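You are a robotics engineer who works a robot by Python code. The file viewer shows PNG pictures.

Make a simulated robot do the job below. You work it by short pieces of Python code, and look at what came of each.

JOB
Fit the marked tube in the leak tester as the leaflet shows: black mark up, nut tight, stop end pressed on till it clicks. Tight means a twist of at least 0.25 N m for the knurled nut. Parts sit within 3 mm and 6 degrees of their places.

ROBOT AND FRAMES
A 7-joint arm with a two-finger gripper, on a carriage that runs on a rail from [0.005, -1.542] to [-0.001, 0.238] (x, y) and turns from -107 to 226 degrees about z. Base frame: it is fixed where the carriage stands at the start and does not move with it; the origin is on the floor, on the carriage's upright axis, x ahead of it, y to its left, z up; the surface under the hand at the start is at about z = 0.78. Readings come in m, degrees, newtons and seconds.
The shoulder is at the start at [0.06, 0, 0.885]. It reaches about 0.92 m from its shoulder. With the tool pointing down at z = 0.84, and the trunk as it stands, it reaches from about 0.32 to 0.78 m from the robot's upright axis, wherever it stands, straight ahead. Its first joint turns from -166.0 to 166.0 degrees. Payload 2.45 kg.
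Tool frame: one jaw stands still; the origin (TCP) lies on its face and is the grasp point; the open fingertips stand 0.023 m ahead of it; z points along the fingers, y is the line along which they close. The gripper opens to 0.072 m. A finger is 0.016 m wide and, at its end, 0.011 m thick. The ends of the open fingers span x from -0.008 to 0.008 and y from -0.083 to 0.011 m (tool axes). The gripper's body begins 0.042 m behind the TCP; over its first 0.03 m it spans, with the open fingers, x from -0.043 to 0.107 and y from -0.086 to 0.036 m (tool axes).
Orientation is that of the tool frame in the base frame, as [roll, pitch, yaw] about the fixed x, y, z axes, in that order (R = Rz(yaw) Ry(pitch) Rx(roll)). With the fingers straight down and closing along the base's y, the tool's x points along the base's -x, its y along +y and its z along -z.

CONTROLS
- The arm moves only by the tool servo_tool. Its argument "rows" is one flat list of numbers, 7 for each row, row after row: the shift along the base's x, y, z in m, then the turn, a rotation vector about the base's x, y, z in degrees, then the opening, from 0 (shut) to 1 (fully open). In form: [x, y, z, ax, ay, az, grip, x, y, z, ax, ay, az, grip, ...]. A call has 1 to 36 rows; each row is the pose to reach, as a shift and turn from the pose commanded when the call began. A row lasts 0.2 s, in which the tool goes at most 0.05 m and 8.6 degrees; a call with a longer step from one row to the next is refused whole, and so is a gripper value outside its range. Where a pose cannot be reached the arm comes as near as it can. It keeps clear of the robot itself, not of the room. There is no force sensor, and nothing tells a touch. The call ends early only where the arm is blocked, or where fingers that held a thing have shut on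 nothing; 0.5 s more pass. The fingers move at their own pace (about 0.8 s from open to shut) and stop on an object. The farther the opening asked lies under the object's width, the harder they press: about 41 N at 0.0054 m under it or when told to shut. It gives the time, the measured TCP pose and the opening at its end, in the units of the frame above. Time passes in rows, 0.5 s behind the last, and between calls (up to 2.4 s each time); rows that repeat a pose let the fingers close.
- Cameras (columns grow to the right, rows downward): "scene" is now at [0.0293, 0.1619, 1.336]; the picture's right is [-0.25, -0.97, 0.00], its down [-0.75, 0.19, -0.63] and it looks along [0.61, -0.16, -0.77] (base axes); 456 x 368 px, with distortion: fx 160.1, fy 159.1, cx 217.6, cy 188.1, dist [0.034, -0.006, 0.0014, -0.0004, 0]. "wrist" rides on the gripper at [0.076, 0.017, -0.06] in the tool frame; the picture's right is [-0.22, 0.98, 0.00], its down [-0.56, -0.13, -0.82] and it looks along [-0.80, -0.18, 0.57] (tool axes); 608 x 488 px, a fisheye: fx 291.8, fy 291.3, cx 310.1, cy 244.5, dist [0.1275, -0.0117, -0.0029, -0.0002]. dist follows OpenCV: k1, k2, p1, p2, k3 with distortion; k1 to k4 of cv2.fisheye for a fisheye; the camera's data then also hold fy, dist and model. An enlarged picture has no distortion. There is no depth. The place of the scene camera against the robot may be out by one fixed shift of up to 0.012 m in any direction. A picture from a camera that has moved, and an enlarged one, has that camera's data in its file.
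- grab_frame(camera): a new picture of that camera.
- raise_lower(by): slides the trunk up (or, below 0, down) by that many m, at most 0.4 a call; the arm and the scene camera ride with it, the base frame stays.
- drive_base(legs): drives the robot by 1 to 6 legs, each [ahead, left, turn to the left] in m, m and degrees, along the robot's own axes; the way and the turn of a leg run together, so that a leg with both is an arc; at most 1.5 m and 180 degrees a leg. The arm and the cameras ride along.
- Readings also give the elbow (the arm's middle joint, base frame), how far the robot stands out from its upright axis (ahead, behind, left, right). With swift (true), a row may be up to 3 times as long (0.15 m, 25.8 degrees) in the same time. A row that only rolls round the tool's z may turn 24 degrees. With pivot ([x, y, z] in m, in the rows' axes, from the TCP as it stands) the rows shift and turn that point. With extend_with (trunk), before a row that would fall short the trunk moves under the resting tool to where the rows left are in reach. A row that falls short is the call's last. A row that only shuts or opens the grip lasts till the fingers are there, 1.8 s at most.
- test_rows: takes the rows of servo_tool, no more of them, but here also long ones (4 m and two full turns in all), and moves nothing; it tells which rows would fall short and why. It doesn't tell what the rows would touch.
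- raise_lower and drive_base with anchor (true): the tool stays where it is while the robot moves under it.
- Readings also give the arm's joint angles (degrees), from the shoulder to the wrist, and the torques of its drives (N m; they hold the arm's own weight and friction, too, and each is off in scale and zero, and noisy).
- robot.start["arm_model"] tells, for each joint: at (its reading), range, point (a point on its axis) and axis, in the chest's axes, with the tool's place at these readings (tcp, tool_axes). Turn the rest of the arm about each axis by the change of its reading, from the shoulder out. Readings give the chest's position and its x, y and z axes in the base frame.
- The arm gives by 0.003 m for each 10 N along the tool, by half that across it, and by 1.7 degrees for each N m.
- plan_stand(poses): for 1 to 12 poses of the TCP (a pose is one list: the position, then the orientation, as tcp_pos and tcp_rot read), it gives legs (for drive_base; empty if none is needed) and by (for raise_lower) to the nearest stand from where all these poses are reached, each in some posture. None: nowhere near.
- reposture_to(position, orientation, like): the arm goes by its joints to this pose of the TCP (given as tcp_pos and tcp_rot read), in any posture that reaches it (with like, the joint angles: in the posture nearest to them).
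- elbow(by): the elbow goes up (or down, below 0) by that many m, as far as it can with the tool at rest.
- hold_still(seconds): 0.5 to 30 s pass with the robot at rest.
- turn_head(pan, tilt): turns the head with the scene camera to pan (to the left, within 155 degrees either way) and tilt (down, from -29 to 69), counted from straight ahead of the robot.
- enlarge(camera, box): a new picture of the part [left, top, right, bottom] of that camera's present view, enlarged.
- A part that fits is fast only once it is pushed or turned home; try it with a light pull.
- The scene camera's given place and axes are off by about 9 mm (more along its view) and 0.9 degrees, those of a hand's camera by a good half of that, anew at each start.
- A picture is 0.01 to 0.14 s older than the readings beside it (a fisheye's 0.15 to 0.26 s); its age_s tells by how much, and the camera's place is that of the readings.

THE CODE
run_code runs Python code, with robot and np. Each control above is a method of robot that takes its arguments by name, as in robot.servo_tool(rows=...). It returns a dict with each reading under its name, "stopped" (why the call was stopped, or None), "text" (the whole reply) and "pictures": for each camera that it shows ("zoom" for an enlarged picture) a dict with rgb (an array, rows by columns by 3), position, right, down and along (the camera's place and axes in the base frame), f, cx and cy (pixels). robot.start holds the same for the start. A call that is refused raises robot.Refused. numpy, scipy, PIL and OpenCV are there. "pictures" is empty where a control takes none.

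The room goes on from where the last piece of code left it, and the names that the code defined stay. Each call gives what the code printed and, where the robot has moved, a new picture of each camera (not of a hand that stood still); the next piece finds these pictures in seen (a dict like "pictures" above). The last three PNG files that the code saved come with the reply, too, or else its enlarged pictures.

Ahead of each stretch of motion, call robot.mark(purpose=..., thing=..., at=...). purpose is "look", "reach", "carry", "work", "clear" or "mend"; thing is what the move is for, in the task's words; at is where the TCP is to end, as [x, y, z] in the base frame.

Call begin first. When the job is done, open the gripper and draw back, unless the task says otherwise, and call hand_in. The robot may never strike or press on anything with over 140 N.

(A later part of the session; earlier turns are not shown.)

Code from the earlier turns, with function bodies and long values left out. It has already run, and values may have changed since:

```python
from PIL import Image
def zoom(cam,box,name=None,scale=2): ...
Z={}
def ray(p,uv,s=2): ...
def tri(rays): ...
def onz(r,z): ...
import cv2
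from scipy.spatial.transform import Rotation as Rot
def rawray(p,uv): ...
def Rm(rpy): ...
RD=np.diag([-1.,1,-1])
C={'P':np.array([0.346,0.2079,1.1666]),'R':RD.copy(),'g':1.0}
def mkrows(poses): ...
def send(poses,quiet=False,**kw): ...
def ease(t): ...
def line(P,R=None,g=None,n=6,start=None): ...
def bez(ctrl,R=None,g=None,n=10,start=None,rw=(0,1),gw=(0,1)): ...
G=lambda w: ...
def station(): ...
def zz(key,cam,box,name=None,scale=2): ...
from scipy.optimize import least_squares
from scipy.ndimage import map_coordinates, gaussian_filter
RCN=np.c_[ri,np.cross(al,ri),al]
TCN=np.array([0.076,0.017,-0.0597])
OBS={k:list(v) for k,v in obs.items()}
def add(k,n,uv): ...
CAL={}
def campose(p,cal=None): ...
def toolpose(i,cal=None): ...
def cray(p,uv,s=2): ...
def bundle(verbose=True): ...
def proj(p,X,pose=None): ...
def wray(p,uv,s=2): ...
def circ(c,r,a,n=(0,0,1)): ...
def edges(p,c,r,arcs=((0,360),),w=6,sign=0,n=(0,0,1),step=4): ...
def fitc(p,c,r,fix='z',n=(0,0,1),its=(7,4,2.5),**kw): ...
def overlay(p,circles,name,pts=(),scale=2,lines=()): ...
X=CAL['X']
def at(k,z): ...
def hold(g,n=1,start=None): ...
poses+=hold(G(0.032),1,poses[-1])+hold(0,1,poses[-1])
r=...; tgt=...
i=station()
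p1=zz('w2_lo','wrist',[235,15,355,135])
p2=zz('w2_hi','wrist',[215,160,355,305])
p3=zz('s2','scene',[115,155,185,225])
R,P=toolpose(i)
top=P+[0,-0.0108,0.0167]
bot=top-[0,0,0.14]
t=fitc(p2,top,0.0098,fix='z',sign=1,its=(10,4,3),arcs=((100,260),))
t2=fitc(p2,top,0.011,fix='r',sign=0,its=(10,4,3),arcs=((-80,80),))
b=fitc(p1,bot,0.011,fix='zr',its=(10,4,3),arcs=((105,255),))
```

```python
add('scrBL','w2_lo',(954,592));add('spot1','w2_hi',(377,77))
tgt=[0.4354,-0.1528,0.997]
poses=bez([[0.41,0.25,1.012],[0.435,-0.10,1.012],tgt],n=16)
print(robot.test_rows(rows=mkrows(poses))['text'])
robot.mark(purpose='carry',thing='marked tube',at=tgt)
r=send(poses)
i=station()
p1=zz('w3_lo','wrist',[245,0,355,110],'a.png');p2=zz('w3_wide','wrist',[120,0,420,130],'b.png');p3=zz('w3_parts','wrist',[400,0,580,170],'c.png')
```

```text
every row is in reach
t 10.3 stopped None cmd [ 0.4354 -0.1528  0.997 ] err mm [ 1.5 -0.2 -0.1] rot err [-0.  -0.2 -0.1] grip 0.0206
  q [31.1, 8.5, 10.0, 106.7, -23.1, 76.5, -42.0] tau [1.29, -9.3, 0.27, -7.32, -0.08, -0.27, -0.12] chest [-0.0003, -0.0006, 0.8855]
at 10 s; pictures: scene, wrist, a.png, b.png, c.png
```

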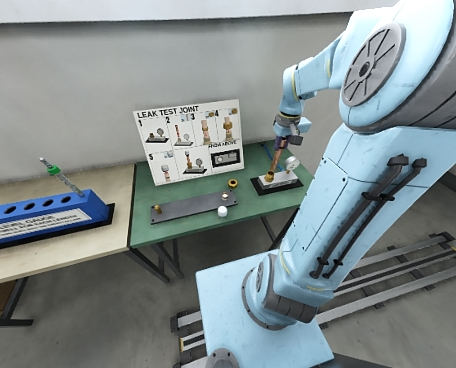

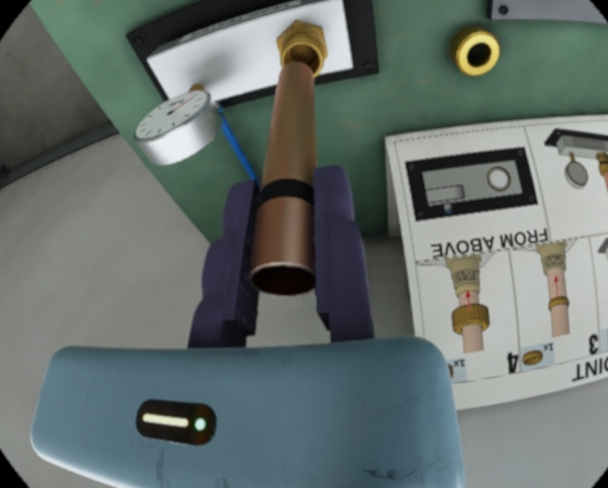

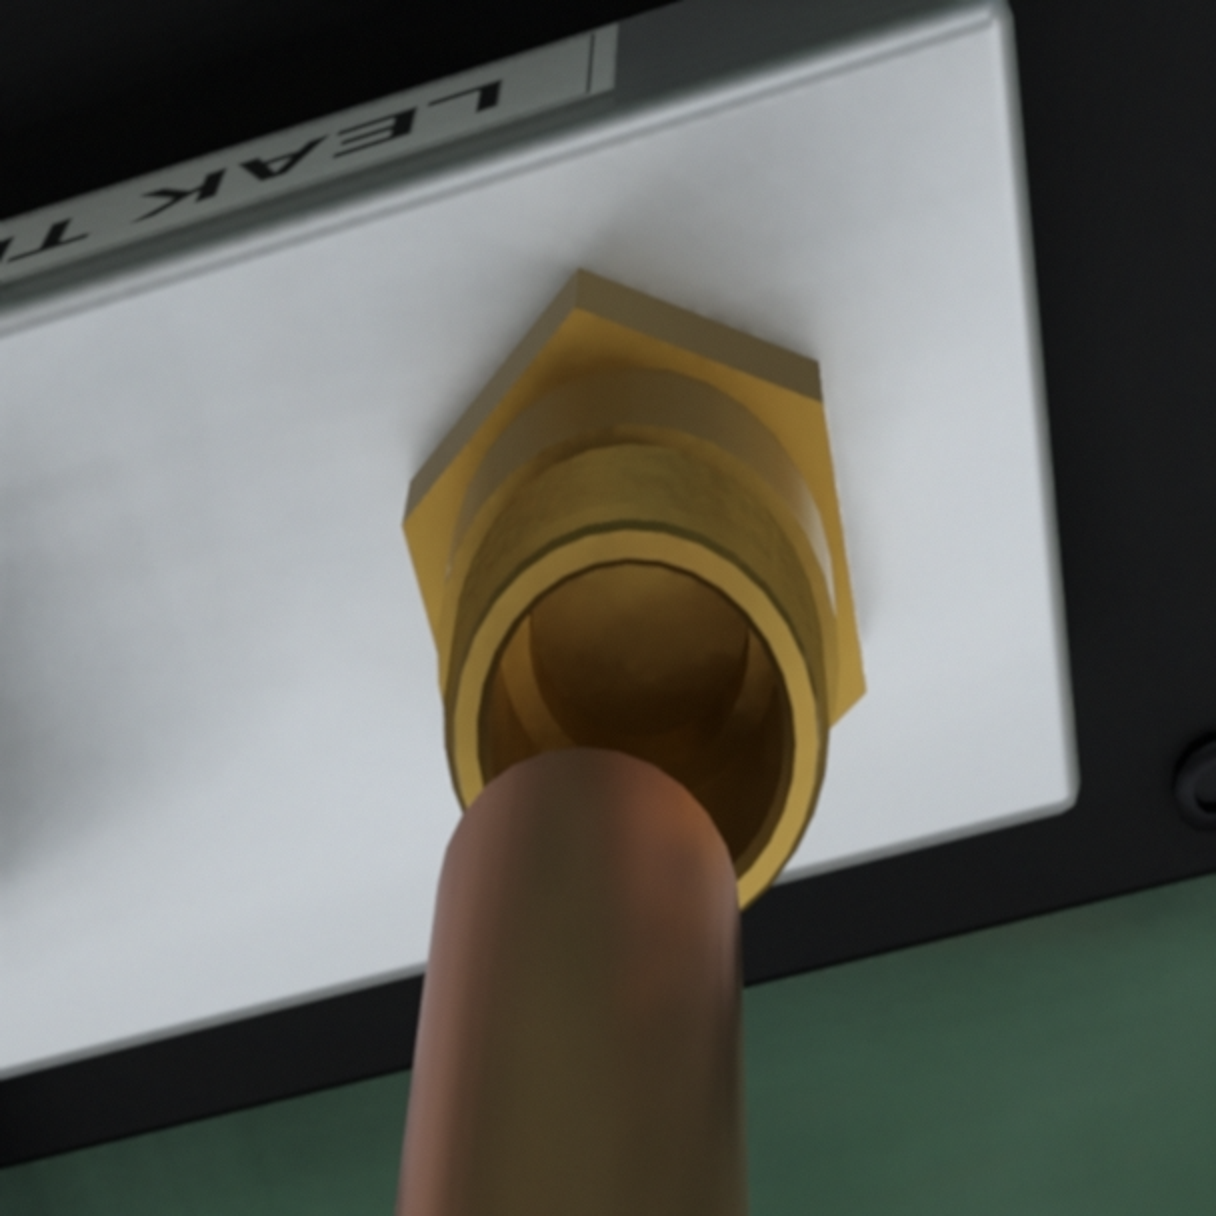

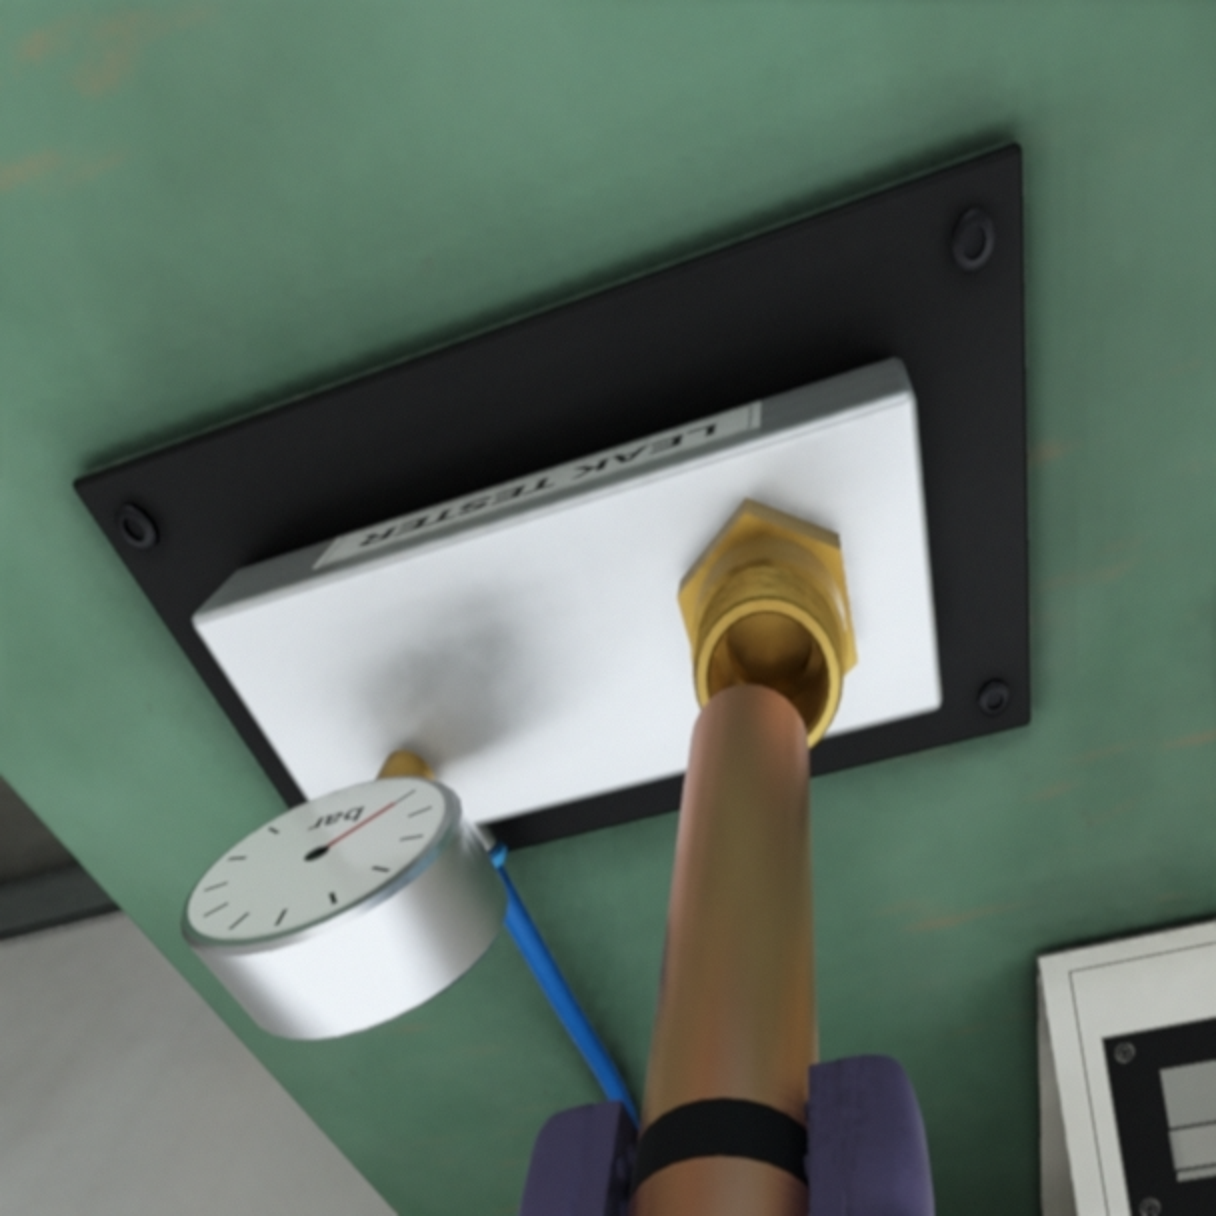

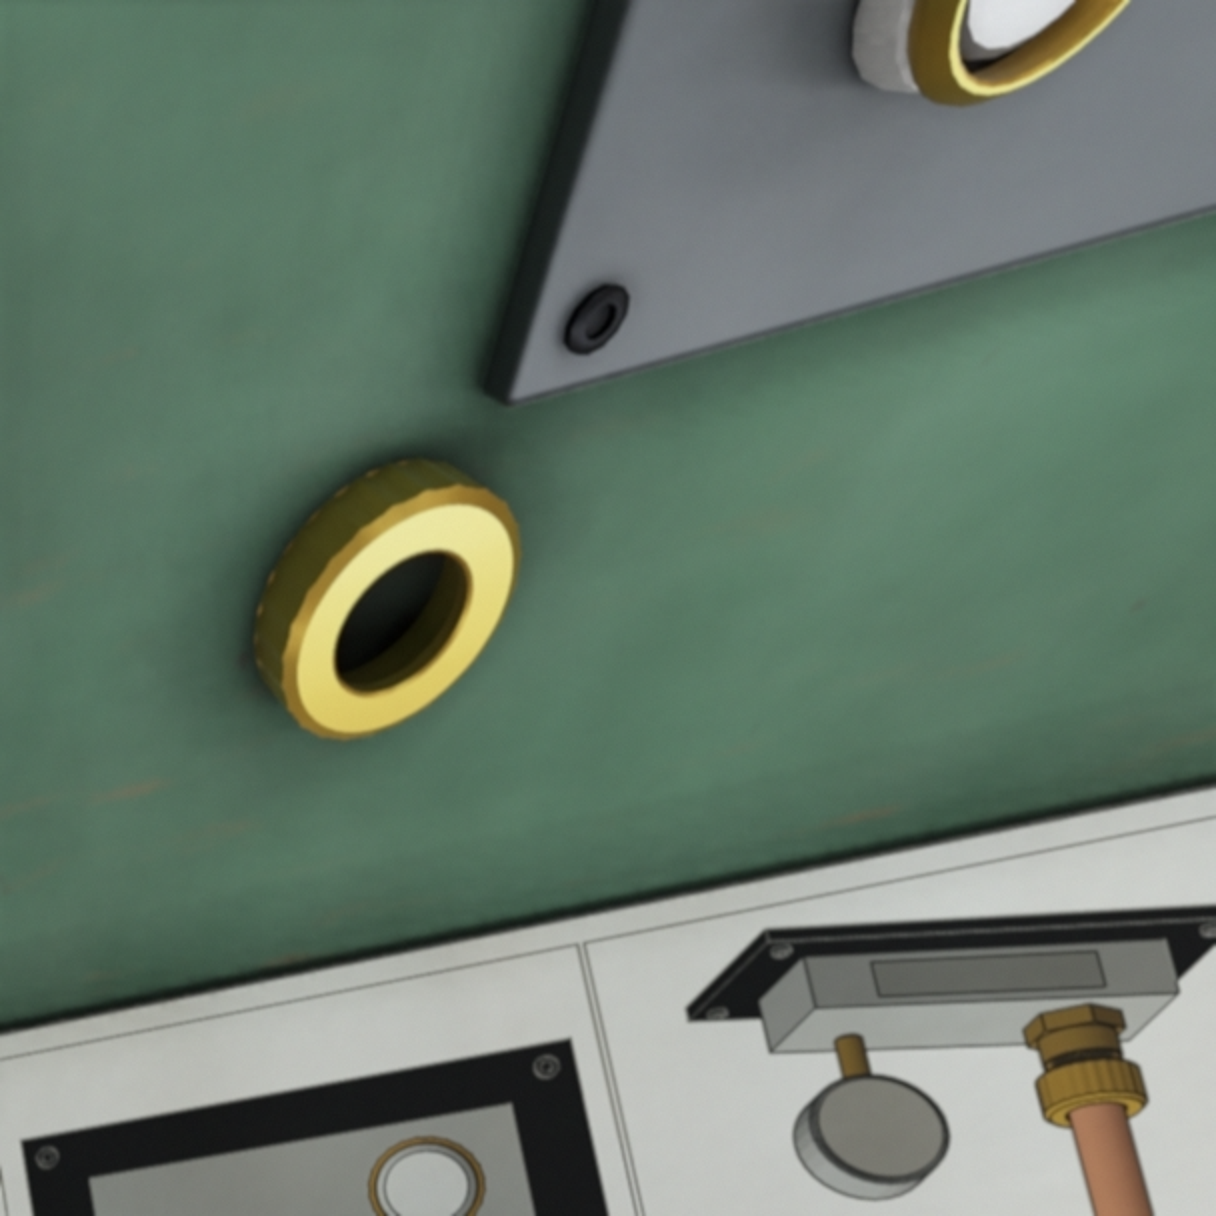

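```python
for k,uv in dict(tsFL=(973,244),tsBL=(994,700),tsFR=(134,529),blkFL=(912,395),blkBL=(939,705),blkFR=(195,622),gauge=(316,853)).items(): add(k,'w3_wide',uv)
for k,uv in dict(scrBR=(601,319),corBR=(511,404),nut=(402,624)).items(): add(k,'w3_parts',uv)
add('port','w3_lo',(636,753))
add('hexA','w3_lo',(576,308));add('hexA','s_test',(386,467));add('hexA','w_test',(686,596))
add('hexB','w3_lo',(822,402));add('hexB','s_test',(314,454));add('hexB','w_test',(773,616))
add('leafBR','w3_wide',(1038,957));add('leafBR','w_leaf',(77,408))
bundle();X=CAL['X']
R,P=toolpose(3)
p3=zz('s3','scene',[250,150,300,192])
pi=fitc(p1,X['port'],0.0125,sign=1,arcs=((50,270),));po=fitc(p1,X['port'],0.0143,sign=-1,arcs=((110,250),),its=(5,3));print(pi[:3],po[:3])
bot=P+[0.0004,-0.0112,-0.1228]
b=fitc(p1,bot,0.011,fix='zr',its=(6,4,3),arcs=((105,255),));print(b[:3],b[0]-P)
overlay(p1,[(b[0],.011),(np.r_[b[0][:2],X['port'][2]],.011),(pi[0]-[0,0,.02],.0115),(pi[0]-[0,0,.02],.009)],'a.png',pts=np.r_[pi[3],po[3]]);overlay(p3,[(b[0],.011),pi[:2]],'b.png',scale=3)
```

```text
tubetop [0.40142 0.3033  0.93313] [0.07 0.04 0.  ]
scrFL [0.37225 0.32839 0.7953 ] [0.27 0.08 0.05]
corFL [0.36299 0.33745 0.79222] [0.28 0.13]
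scrFR [0.373   0.00964 0.79533] [0.35 0.13 0.02]
scrBR [0.43268 0.00987 0.7953 ] [0.44 0.09 0.07 0.06]
corFR [0.36382 0.00127 0.79222] [0.47 0.17 0.15]
corBR [0.44182 0.00084 0.79225] [0.65 0.31 0.28 0.05]
olive [0.4025  0.04516 0.81442] [0.45 0.26 0.03]
nut [ 0.46949 -0.0119   0.80158] [0.39 0.5  0.19 0.06]
cap [0.34112 0.07259 0.81217] [0.38 0.28 0.08]
port [ 0.43382 -0.15989  0.8544 ] [0.34 0.58 0.04]
tsBL [ 0.47319 -0.10977  0.79066] [0.09 0.18 0.26 0.08]
tsFL [ 0.39351 -0.11012  0.79069] [0.11 0.29 0.09 0.07]
tsFR [ 0.39392 -0.29953  0.79065] [0.23 0.3  0.07]
blkFL [ 0.40637 -0.12547  0.81776] [0.12 0.18 0.1  0.03]
blkBL [ 0.45997 -0.12548  0.81775] [0.22 0.46 0.25 0.08]
blkFR [ 0.40691 -0.28309  0.81773] [0.69 0.15 0.05]
gauge [ 0.43474 -0.25409  0.87482] [0.05 0.16 0.02]
scrBL [0.43203 0.32879 0.79532] [0.12 0.39 0.07]
corBL [0.44119 0.33796 0.79223] [0.04 0.28]
spot1 [0.53689 0.21611 0.78127] [0.2  0.28 0.21 0.58]
spot2 [ 0.33525 -0.02579  0.78123] [0.09 0.05 0.2 ]
spot3 [0.48348 0.27288 0.78125] [0.07 0.17]
leafBL [0.55415 0.32097 0.78571] [0.23 0.52]
hexA [ 0.41371 -0.15977  0.82733] [0.02 1.56 0.78]
hexB [ 0.42337 -0.14253  0.8277 ] [0.02 1.84 0.56]
leafBR [ 0.55699 -0.09835  0.78581] [0.13 0.61]
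tool (0.008, 0.0004, 0.023) [-0.26716 -0.15937 -0.03845]
tool (0.008, -0.0451, 0.023) [-0.06689 -0.07478 -0.04033]
tool (-0.008, -0.0451, 0.023) [0.58596 0.48358 0.23842]
tool (0.008, -0.0724, 0.023) [-0.01037 -0.07329 -0.01744]
wrist rot [-0.3832  -0.03803  0.17421] t [-0.00081 -0.0033   0.00146] scene [ 0.30833 -0.43293 -0.44666] [ 0.00441  0.0059  -0.01028]
0 [ 0.24054 -0.10095 -0.1818 ] [ 0.03428  0.00176 -0.02075]
1 [ 0.00967 -0.00723  0.58607] [-0.19035 -0.01743  0.01821]
2 [-0.07117  0.36253 -0.90334] [ 0.04285  0.03032 -0.02284]
3 [ 0.45317 -0.16625  0.12093] [ 0.00388 -0.07202 -0.04377]
(array([ 0.4336 , -0.15983,  0.8544 ]), 0.01211137641328472, 0.014409112163943014) (array([ 0.4336 , -0.15982,  0.8544 ]), 0.013816032347829542, 0.013369171480013403)
(array([ 0.43615, -0.16378,  0.87432]), 0.011, 0.024395416641394968) [ 0.0003  -0.01081 -0.1228 ]
at 10 s; pictures: a.png, b.png
```

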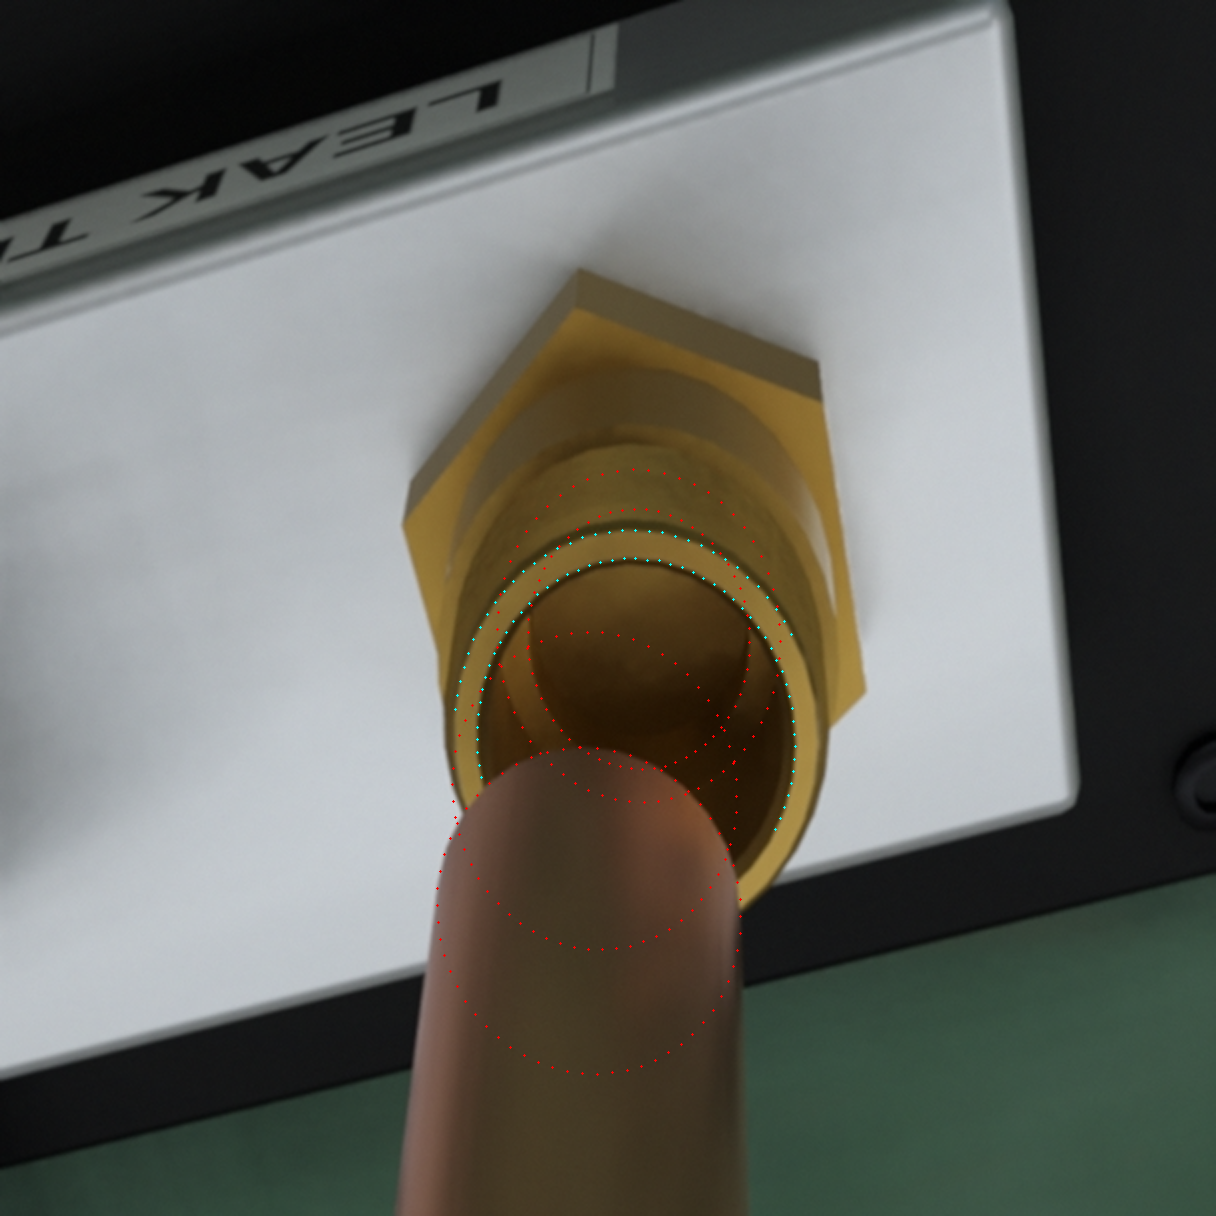

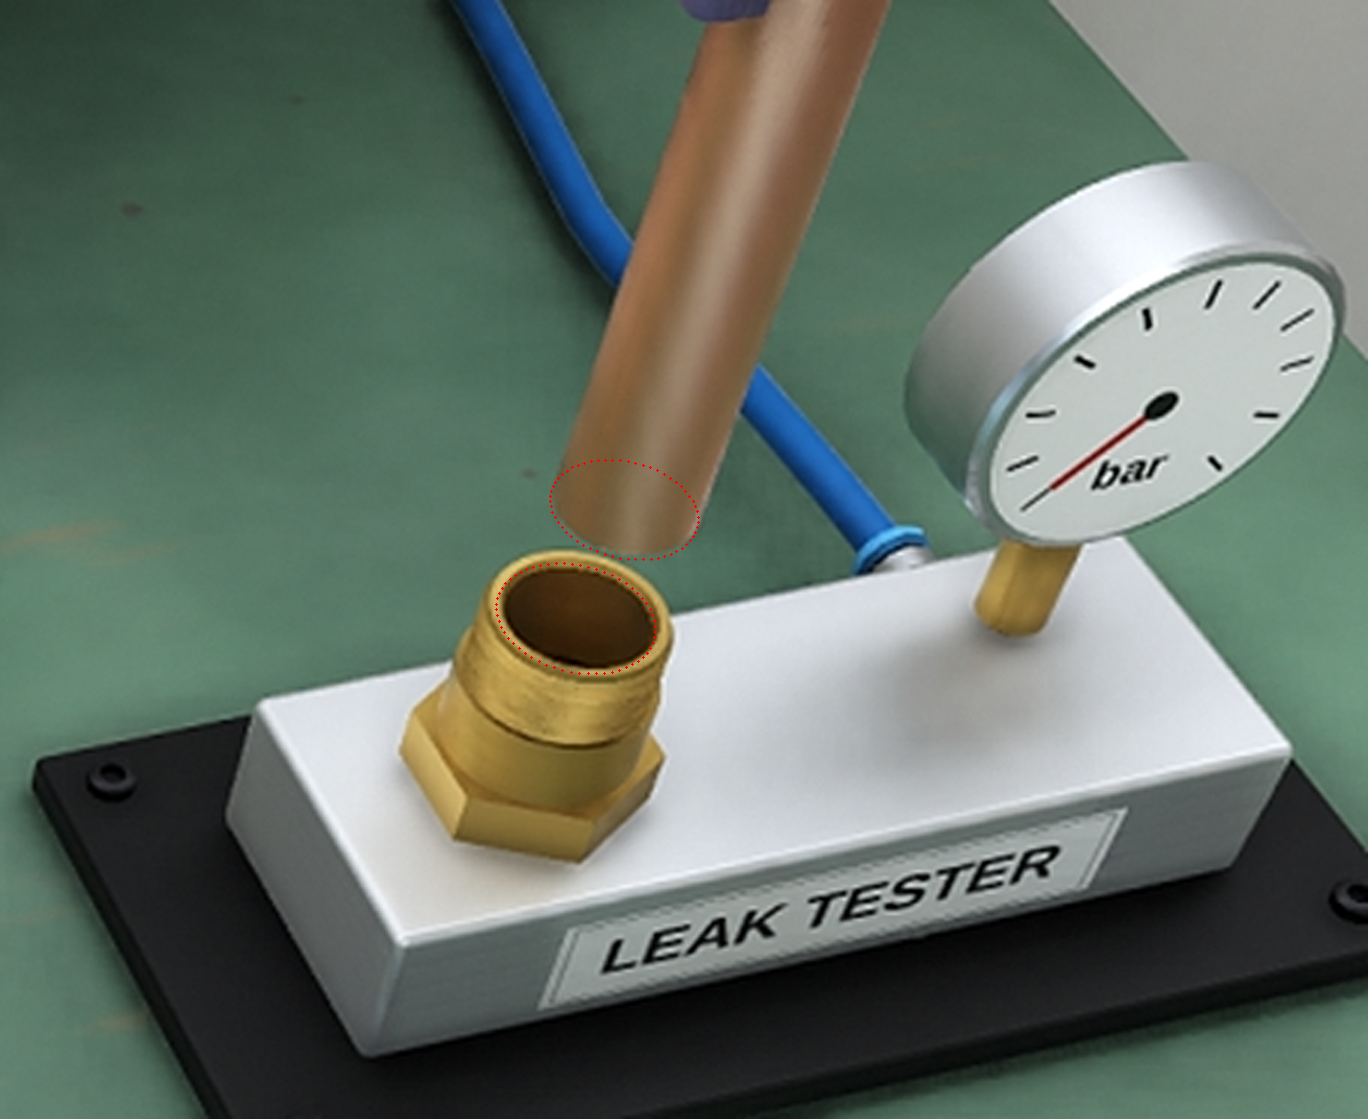

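```python
OBS['hexA']=OBS['hexA'][:1];OBS['hexB']=OBS['hexB'][:1]
tgt=C['P']+[-0.0024,0.0039,-0.017]
robot.mark(purpose='carry',thing='marked tube',at=list(map(float,tgt)))
r=send(bez([tgt+[0,0,0.008],tgt],n=4))
i=station();R,P=toolpose(i)
p1=zz('w4_lo','wrist',[255,15,345,105]);p3=zz('s4','scene',[250,150,300,192])
pi=fitc(p1,X['port'],0.0138,sign=-1,arcs=((100,260),),its=(5,3));print(pi[:3])
bot=P+[0.0003,-0.0108,-0.1228]
b=fitc(p1,bot,0.011,fix='zr',its=(2,2),arcs=((105,255),));print(b[:3],b[0]-P)
overlay(p1,[(bot,.011),(np.r_[bot[:2],X['port'][2]],.011)],'a.png',pts=pi[3]);overlay(p3,[(bot,.011)],'b.png',scale=3)
```

```text
t 11.5 stopped None cmd [ 0.433  -0.1489  0.98  ] err mm [ 0.1  0.3 -2.2] rot err [ 0.  -0.2  0. ] grip 0.0206
  q [30.6, 8.7, 10.1, 109.6, -21.9, 72.8, -40.1] tau [0.81, -9.11, 0.45, -7.49, -0.09, -0.22, -0.03] chest [-0.0004, -0.0006, 0.8855]
(array([ 0.43302, -0.15998,  0.8544 ]), 0.01375962384013702, 0.013269820543495778)
(array([ 0.43317, -0.15973,  0.8572 ]), 0.011, 0.017562112135008356) [ 0.00017 -0.01083 -0.1228 ]
at 11 s; pictures: scene, wrist, a.png, b.png
```

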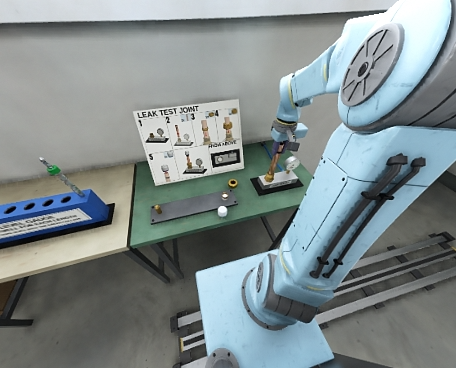

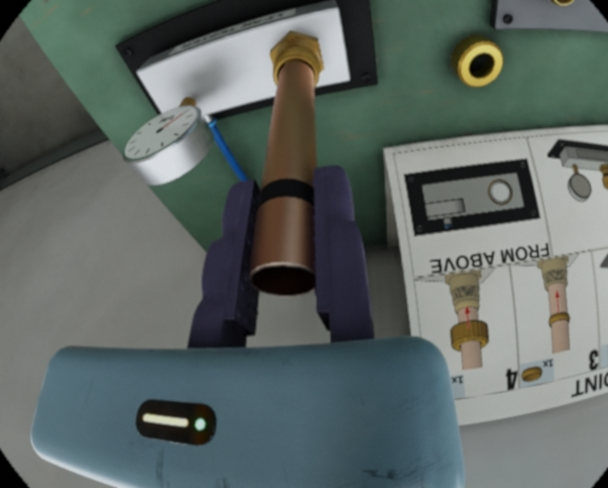

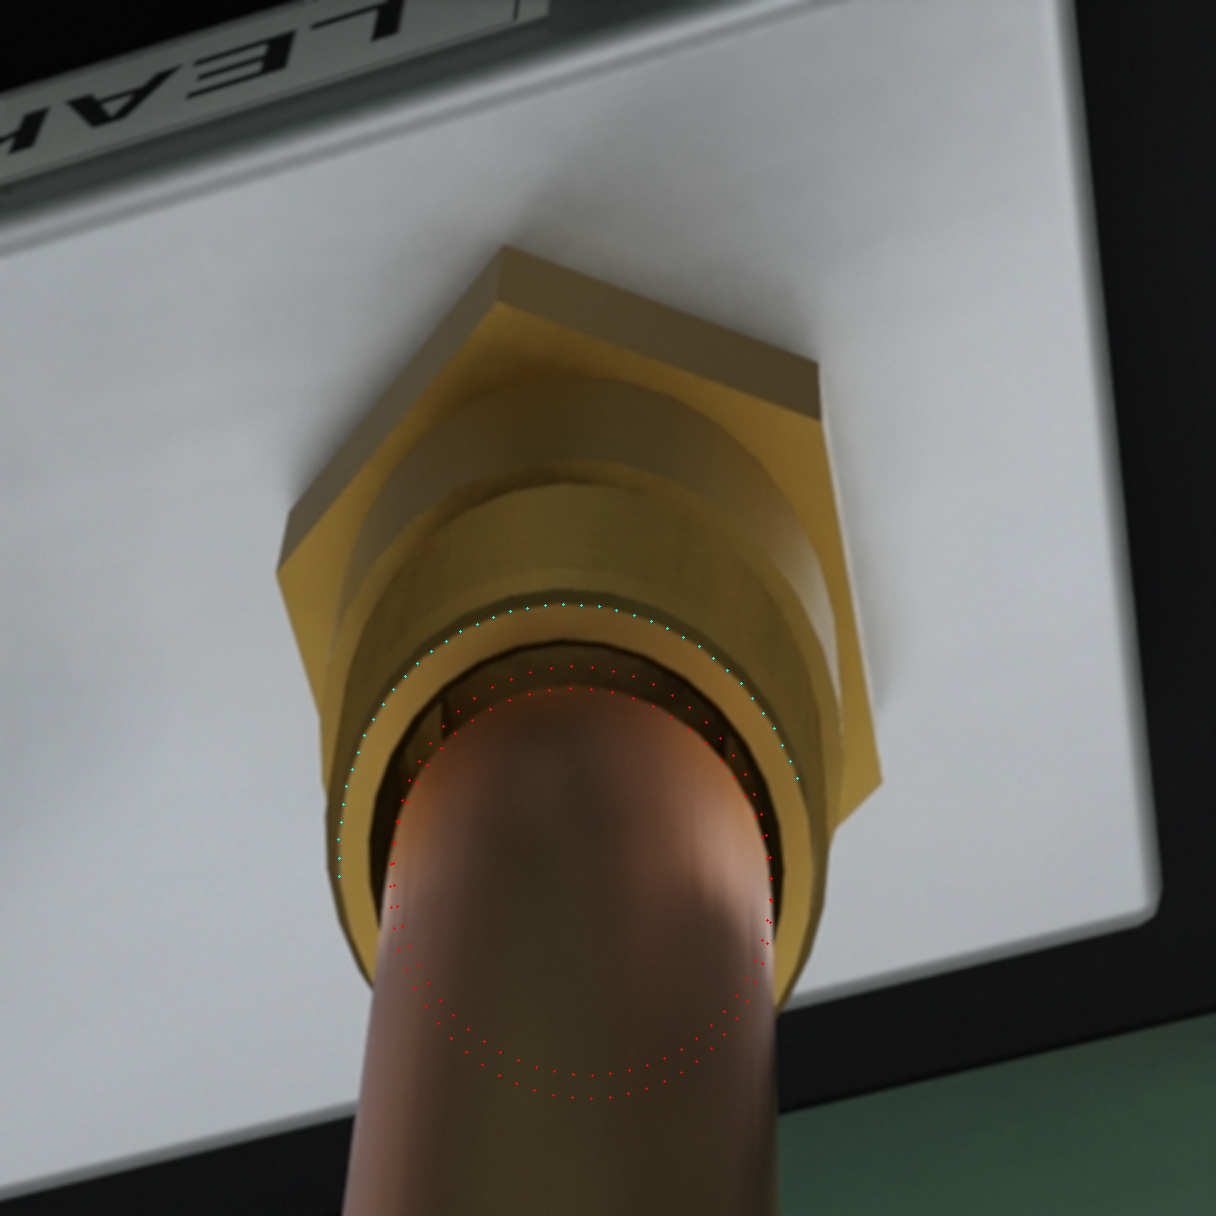

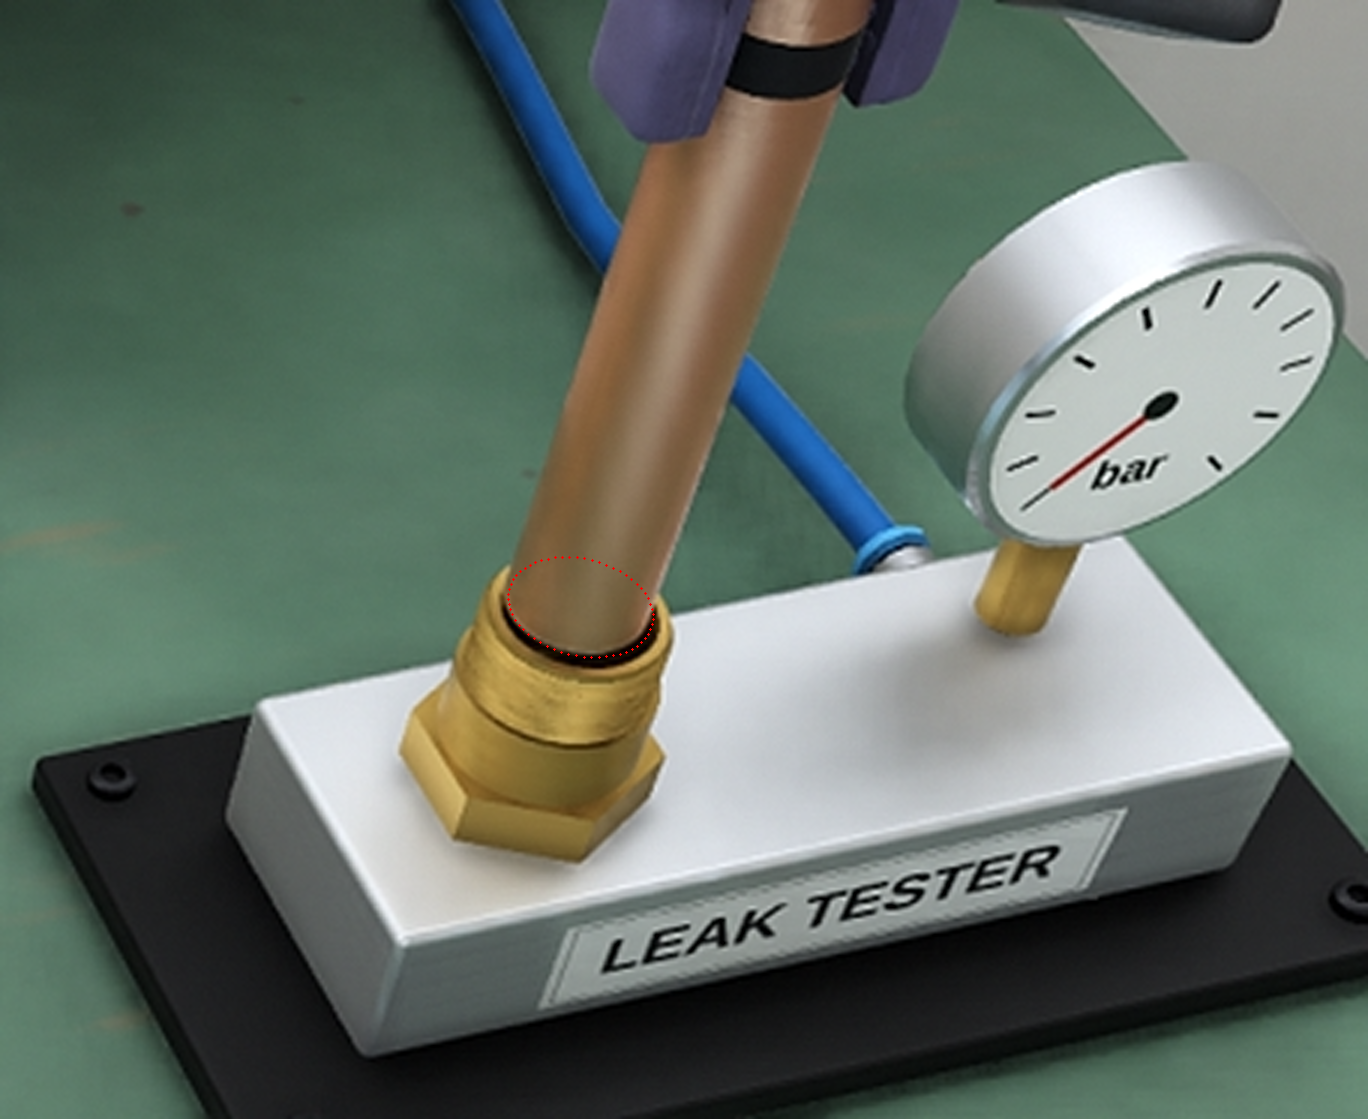

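```python
AM=robot.start['arm_model'];CH=np.array([-0.0004,-0.0006,0.8856])
def fk(q,ch=None):
    R=np.eye(3);t=np.array(CH if ch is None else ch,float);ps=[];ax=[]
    for j in range(7):
        p=np.array(AM['point'][j]);a=np.array(AM['axis'][j]);a/=np.linalg.norm(a)
        ps.append(R@p+t);ax.append(R@a)
        Rj=Rot.from_rotvec(a*np.radians(q[j]-AM['at'][j])).as_matrix();t=t+R@(p-Rj@p);R=R@Rj
    P=R@np.array(AM['tcp'])+t;Rt=R@np.array(AM['tool_axes']).T
    J=np.array([np.r_[np.cross(a,P-p),a] for p,a in zip(ps,ax)]).T
    return P,Rt,J,np.array(ps)
def force(r,r0):
    J=fk(r['joint angles'])[2];dt=np.array(r['joint torques'])-np.array(r0['joint torques'])
    w=1/np.array([.4,.4,.25,.25,.06,.06,.05])
    return np.round(np.linalg.lstsq(J[:3].T*w[:,None],dt*w,rcond=None)[0],1)
r0=r
tgt=[0.4329,-0.1491,0.9545]
robot.mark(purpose='work',thing='marked tube',at=tgt)
r=send(line(tgt,n=7));print('F',force(r,r0))
i=station();R,P=toolpose(i)
p1=zz('w5_lo','wrist',[250,25,345,120],'a.png');p2=zz('w5_hi','wrist',[215,160,355,305],'b.png')
pi=fitc(p1,X['port'],0.0138,fix='r',sign=-1,arcs=((90,250),),its=(7,3));print(pi[:3],p1['position']-campose(p1)[1])
```

```text
t 13.0 stopped None cmd [ 0.4329 -0.1491  0.9545] err mm [0.5 0.3 2. ] rot err [-0.  -0.3 -0.1] grip 0.0206
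  q [33.8, 10.1, 13.8, 112.2, -21.4, 67.9, -37.3] tau [0.72, -6.79, 0.29, -5.67, 0.05, -0.25, -0.13] chest [-0.0006, -0.0005, 0.886]
F [ 0.5  0.4 -6.3]
(array([ 0.43319, -0.15942,  0.85746]), 0.0138, 0.08189728689739391) [0.00059 0.0029  0.00356]
at 13 s; pictures: scene, wrist, a.png, b.png
```

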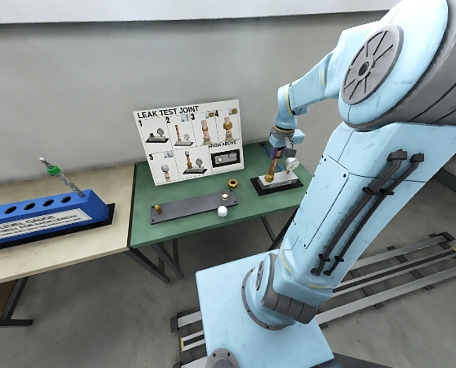

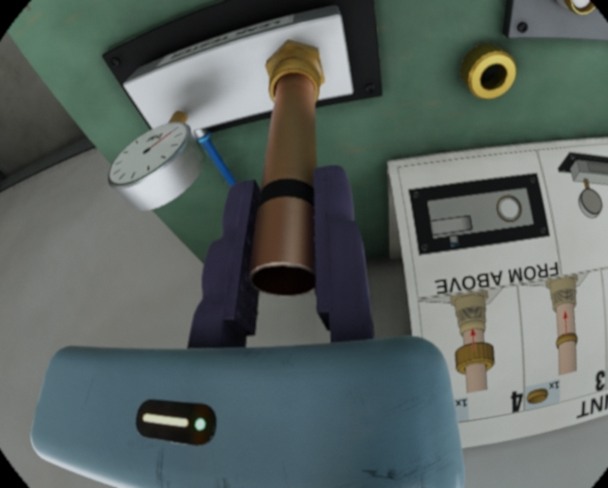

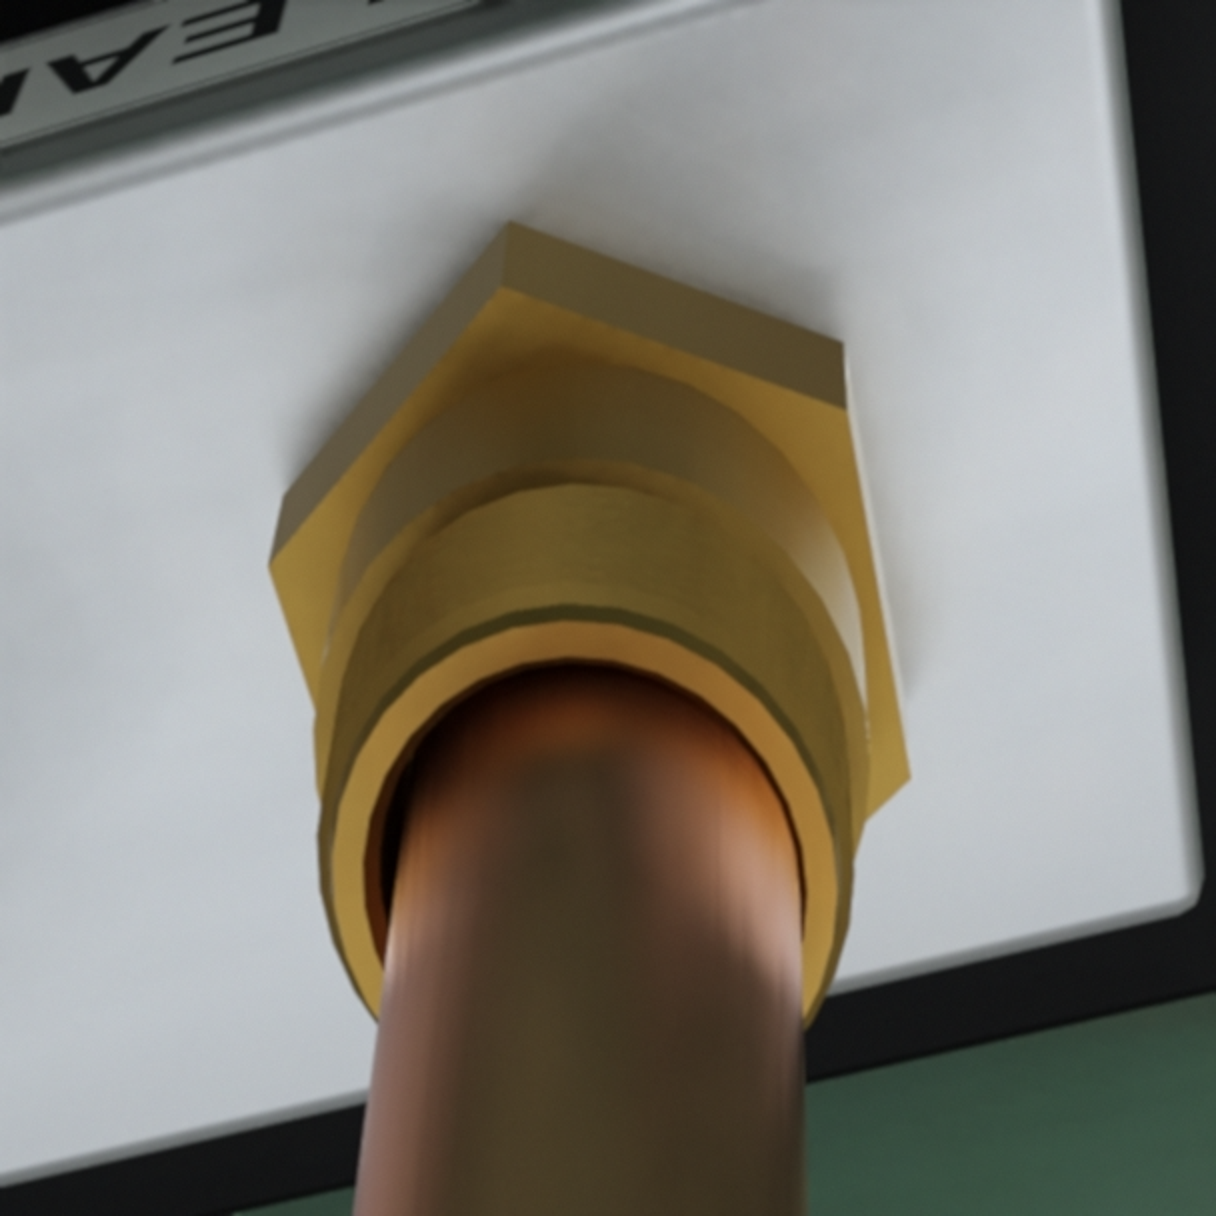

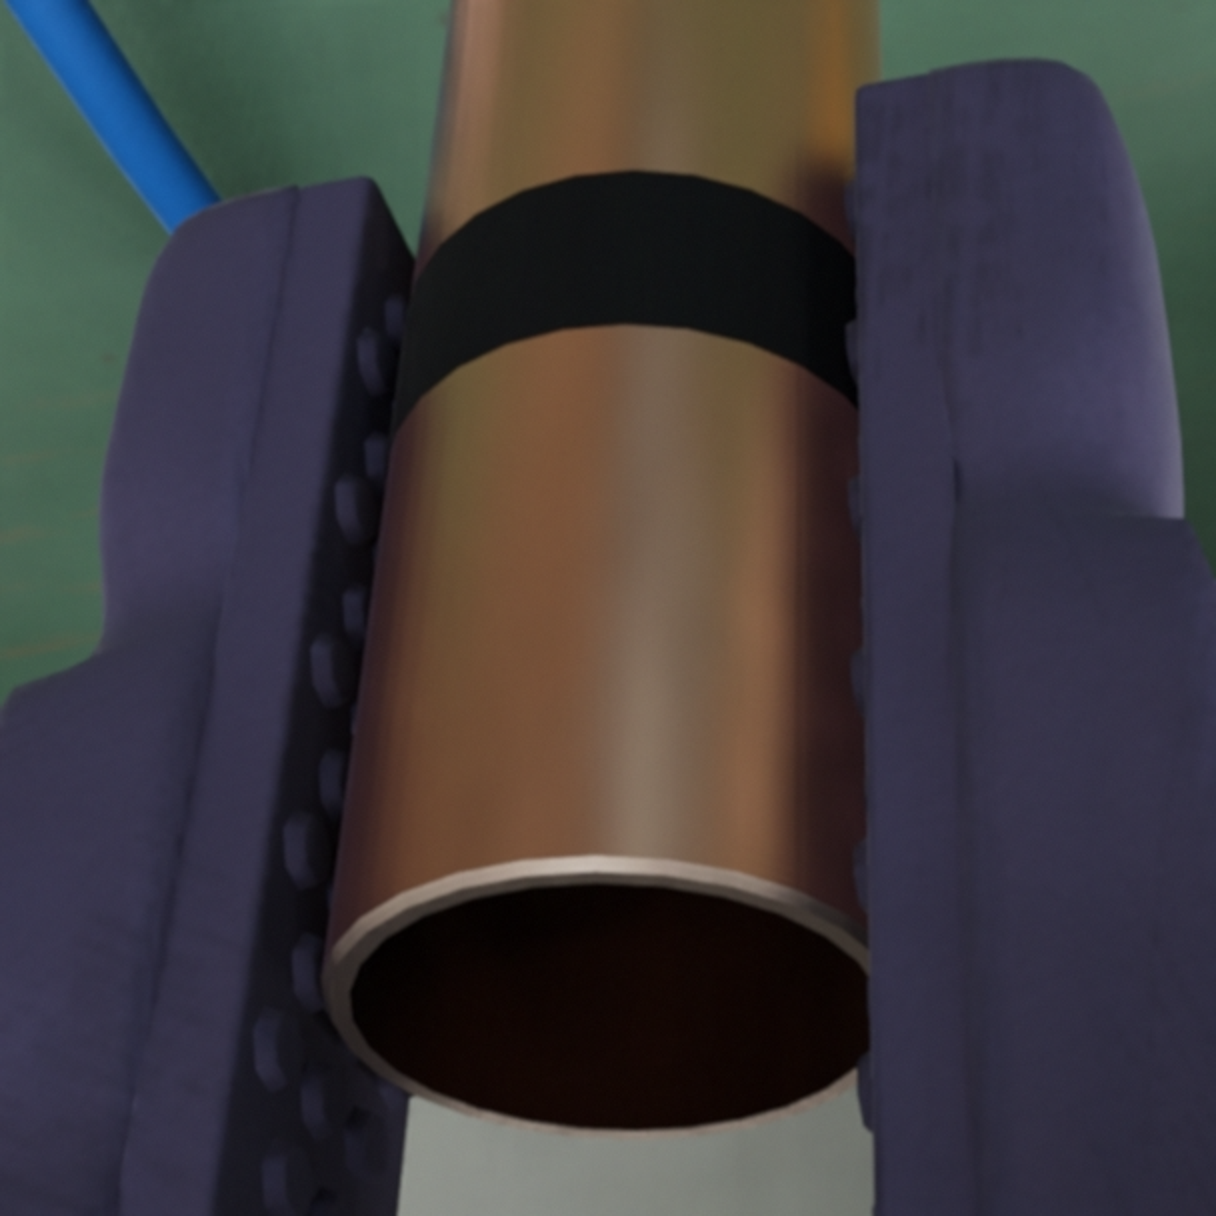

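```python
def RT(phi,th=38): return Rot.from_euler('z',phi-180,degrees=True).as_matrix()@Rot.from_euler('y',-th,degrees=True).as_matrix()@RD
def tcp_for(c,R,gp): return np.array(c)-R@np.array(gp)
L=lambda v:[round(float(x),4) for x in v]
AX=np.array([0.4332,-0.1599]);TOPZ=0.9737
# points on the hand (tool frame) for clearance checks
def handpts(w):
    def box(x,y,z,n=7): return np.array(np.meshgrid(np.linspace(*x,n),np.linspace(*y,n*2),np.linspace(*z,n*2))).reshape(3,-1).T
    a=np.radians(np.arange(0,360,10))
    ring=np.concatenate([np.c_[rr*np.cos(a),rr*np.sin(a),np.full(len(a),z)] for rr,z in[(.043,-.069),(.043,-.08),(.043,-.1),(.05,-.125),(.06,-.16),(.06,-.2)]])
    cam=TCN+[0,-0.002,0.001]+box((-.016,.016),(-.016,.016),(-.026,0),3)@RCN.T
    return dict(fix=box((-.008,.008),(0,.014),(-.042,.023)),mov=box((-.008,.008),(-w-.014,-w),(-.042,.023)),body=box((-.018,.018),(-.086,.036),(-.075,-.042),9),ring=ring,cam=cam)
def dbox(p,lo,hi): return np.linalg.norm(np.maximum(np.maximum(np.array(lo)-p,p-np.array(hi)),0),axis=1)
def dcyl(p,c,r,z1): return np.hypot(np.maximum(np.linalg.norm(p[:,:2]-np.array(c)[:2],axis=1)-r,0),np.maximum(p[:,2]-z1,0))
OB={'tube':lambda p:dcyl(p,AX,.011,TOPZ),'table':lambda p:p[:,2]-0.7812,'plate':lambda p:dbox(p,(.363,0,.7),(.443,.339,.7955)),
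'base':lambda p:dbox(p,(.383,-.31,.7),(.484,-.1,.791)),'block':lambda p:dbox(p,(.405,-.285,.7),(.461,-.125,.8185)),
'gauge':lambda p:np.hypot(np.maximum(np.hypot(p[:,1]+.2545,p[:,2]-.875)-.028,0),np.maximum(np.abs(p[:,0]-.445)-.013,0)),
'cap':lambda p:dcyl(p,X['cap'],.0185,.8125),'nut':lambda p:dcyl(p,X['nut'],.0205,.802),
'leaf':lambda p:np.hypot(np.maximum(-(p[:,0]-.553)*.94+(p[:,2]-.785)*.34,0),np.maximum(-.1-p[:,1],0))}
def clear(poses,lim=0.025):
    out={}
    for k,(P,R,g) in enumerate(poses):
        for n,pts in handpts(max(g*.072,C.get('w',0))).items():
            p=pts@R.T+P
            for o,f in OB.items():
                d=f(p).min()
                if d<lim and d<out.get((n,o),(9,))[0]: out[(n,o)]=(round(float(d),4),k)
    print(out)
R=RT(200);OL=np.array([0.4026,0.045,0.810])
pre=tcp_for(OL+[0,0,0.022],R,(0,-0.0175,0.020))
p0=(C['P']+[0,0,0.0015],C['R'],G(0.036))
p1_=(C['P']+[0,0.002,0.002],C['R'],G(0.036))
poses=[p0,p1_]+bez([C['P']+[-0.01,0.006,0.05],C['P']+[-0.07,0.02,0.06],pre+[-0.01,-0.03,0.1],pre],R=R,n=15,start=p1_,rw=(0.12,0.95))
clear(poses);print(robot.test_rows(rows=mkrows(poses))['text'])
for ph in (200,150,100,50,10):
    Rr=RT(ph);print(ph,robot.test_rows(rows=mkrows([(tcp_for([*AX,0.86],RT(p),(0,-.02,.017)),RT(p),0.5) for p in np.linspace(200,ph,12)]))['text'])
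```

```text
{('fix', 'tube'): (0.0, 0), ('mov', 'tube'): (0.0061, 4), ('body', 'tube'): (0.0243, 0)}
would fall short: row 13, 14, 15, 16, 17 (row 13: joint 4 at its end (1 is at the shoulder); short by 0.013 m and 2.0 degrees; the last pose is in reach with the trunk moved by -0.1 m; with extend_with the robot looks for a place from which the rows are in reach)
200 every row is in reach
150 every row is in reach
100 every row is in reach
50 every row is in reach
10 every row is in reach
at 13 s; pictures: scene, wrist
```

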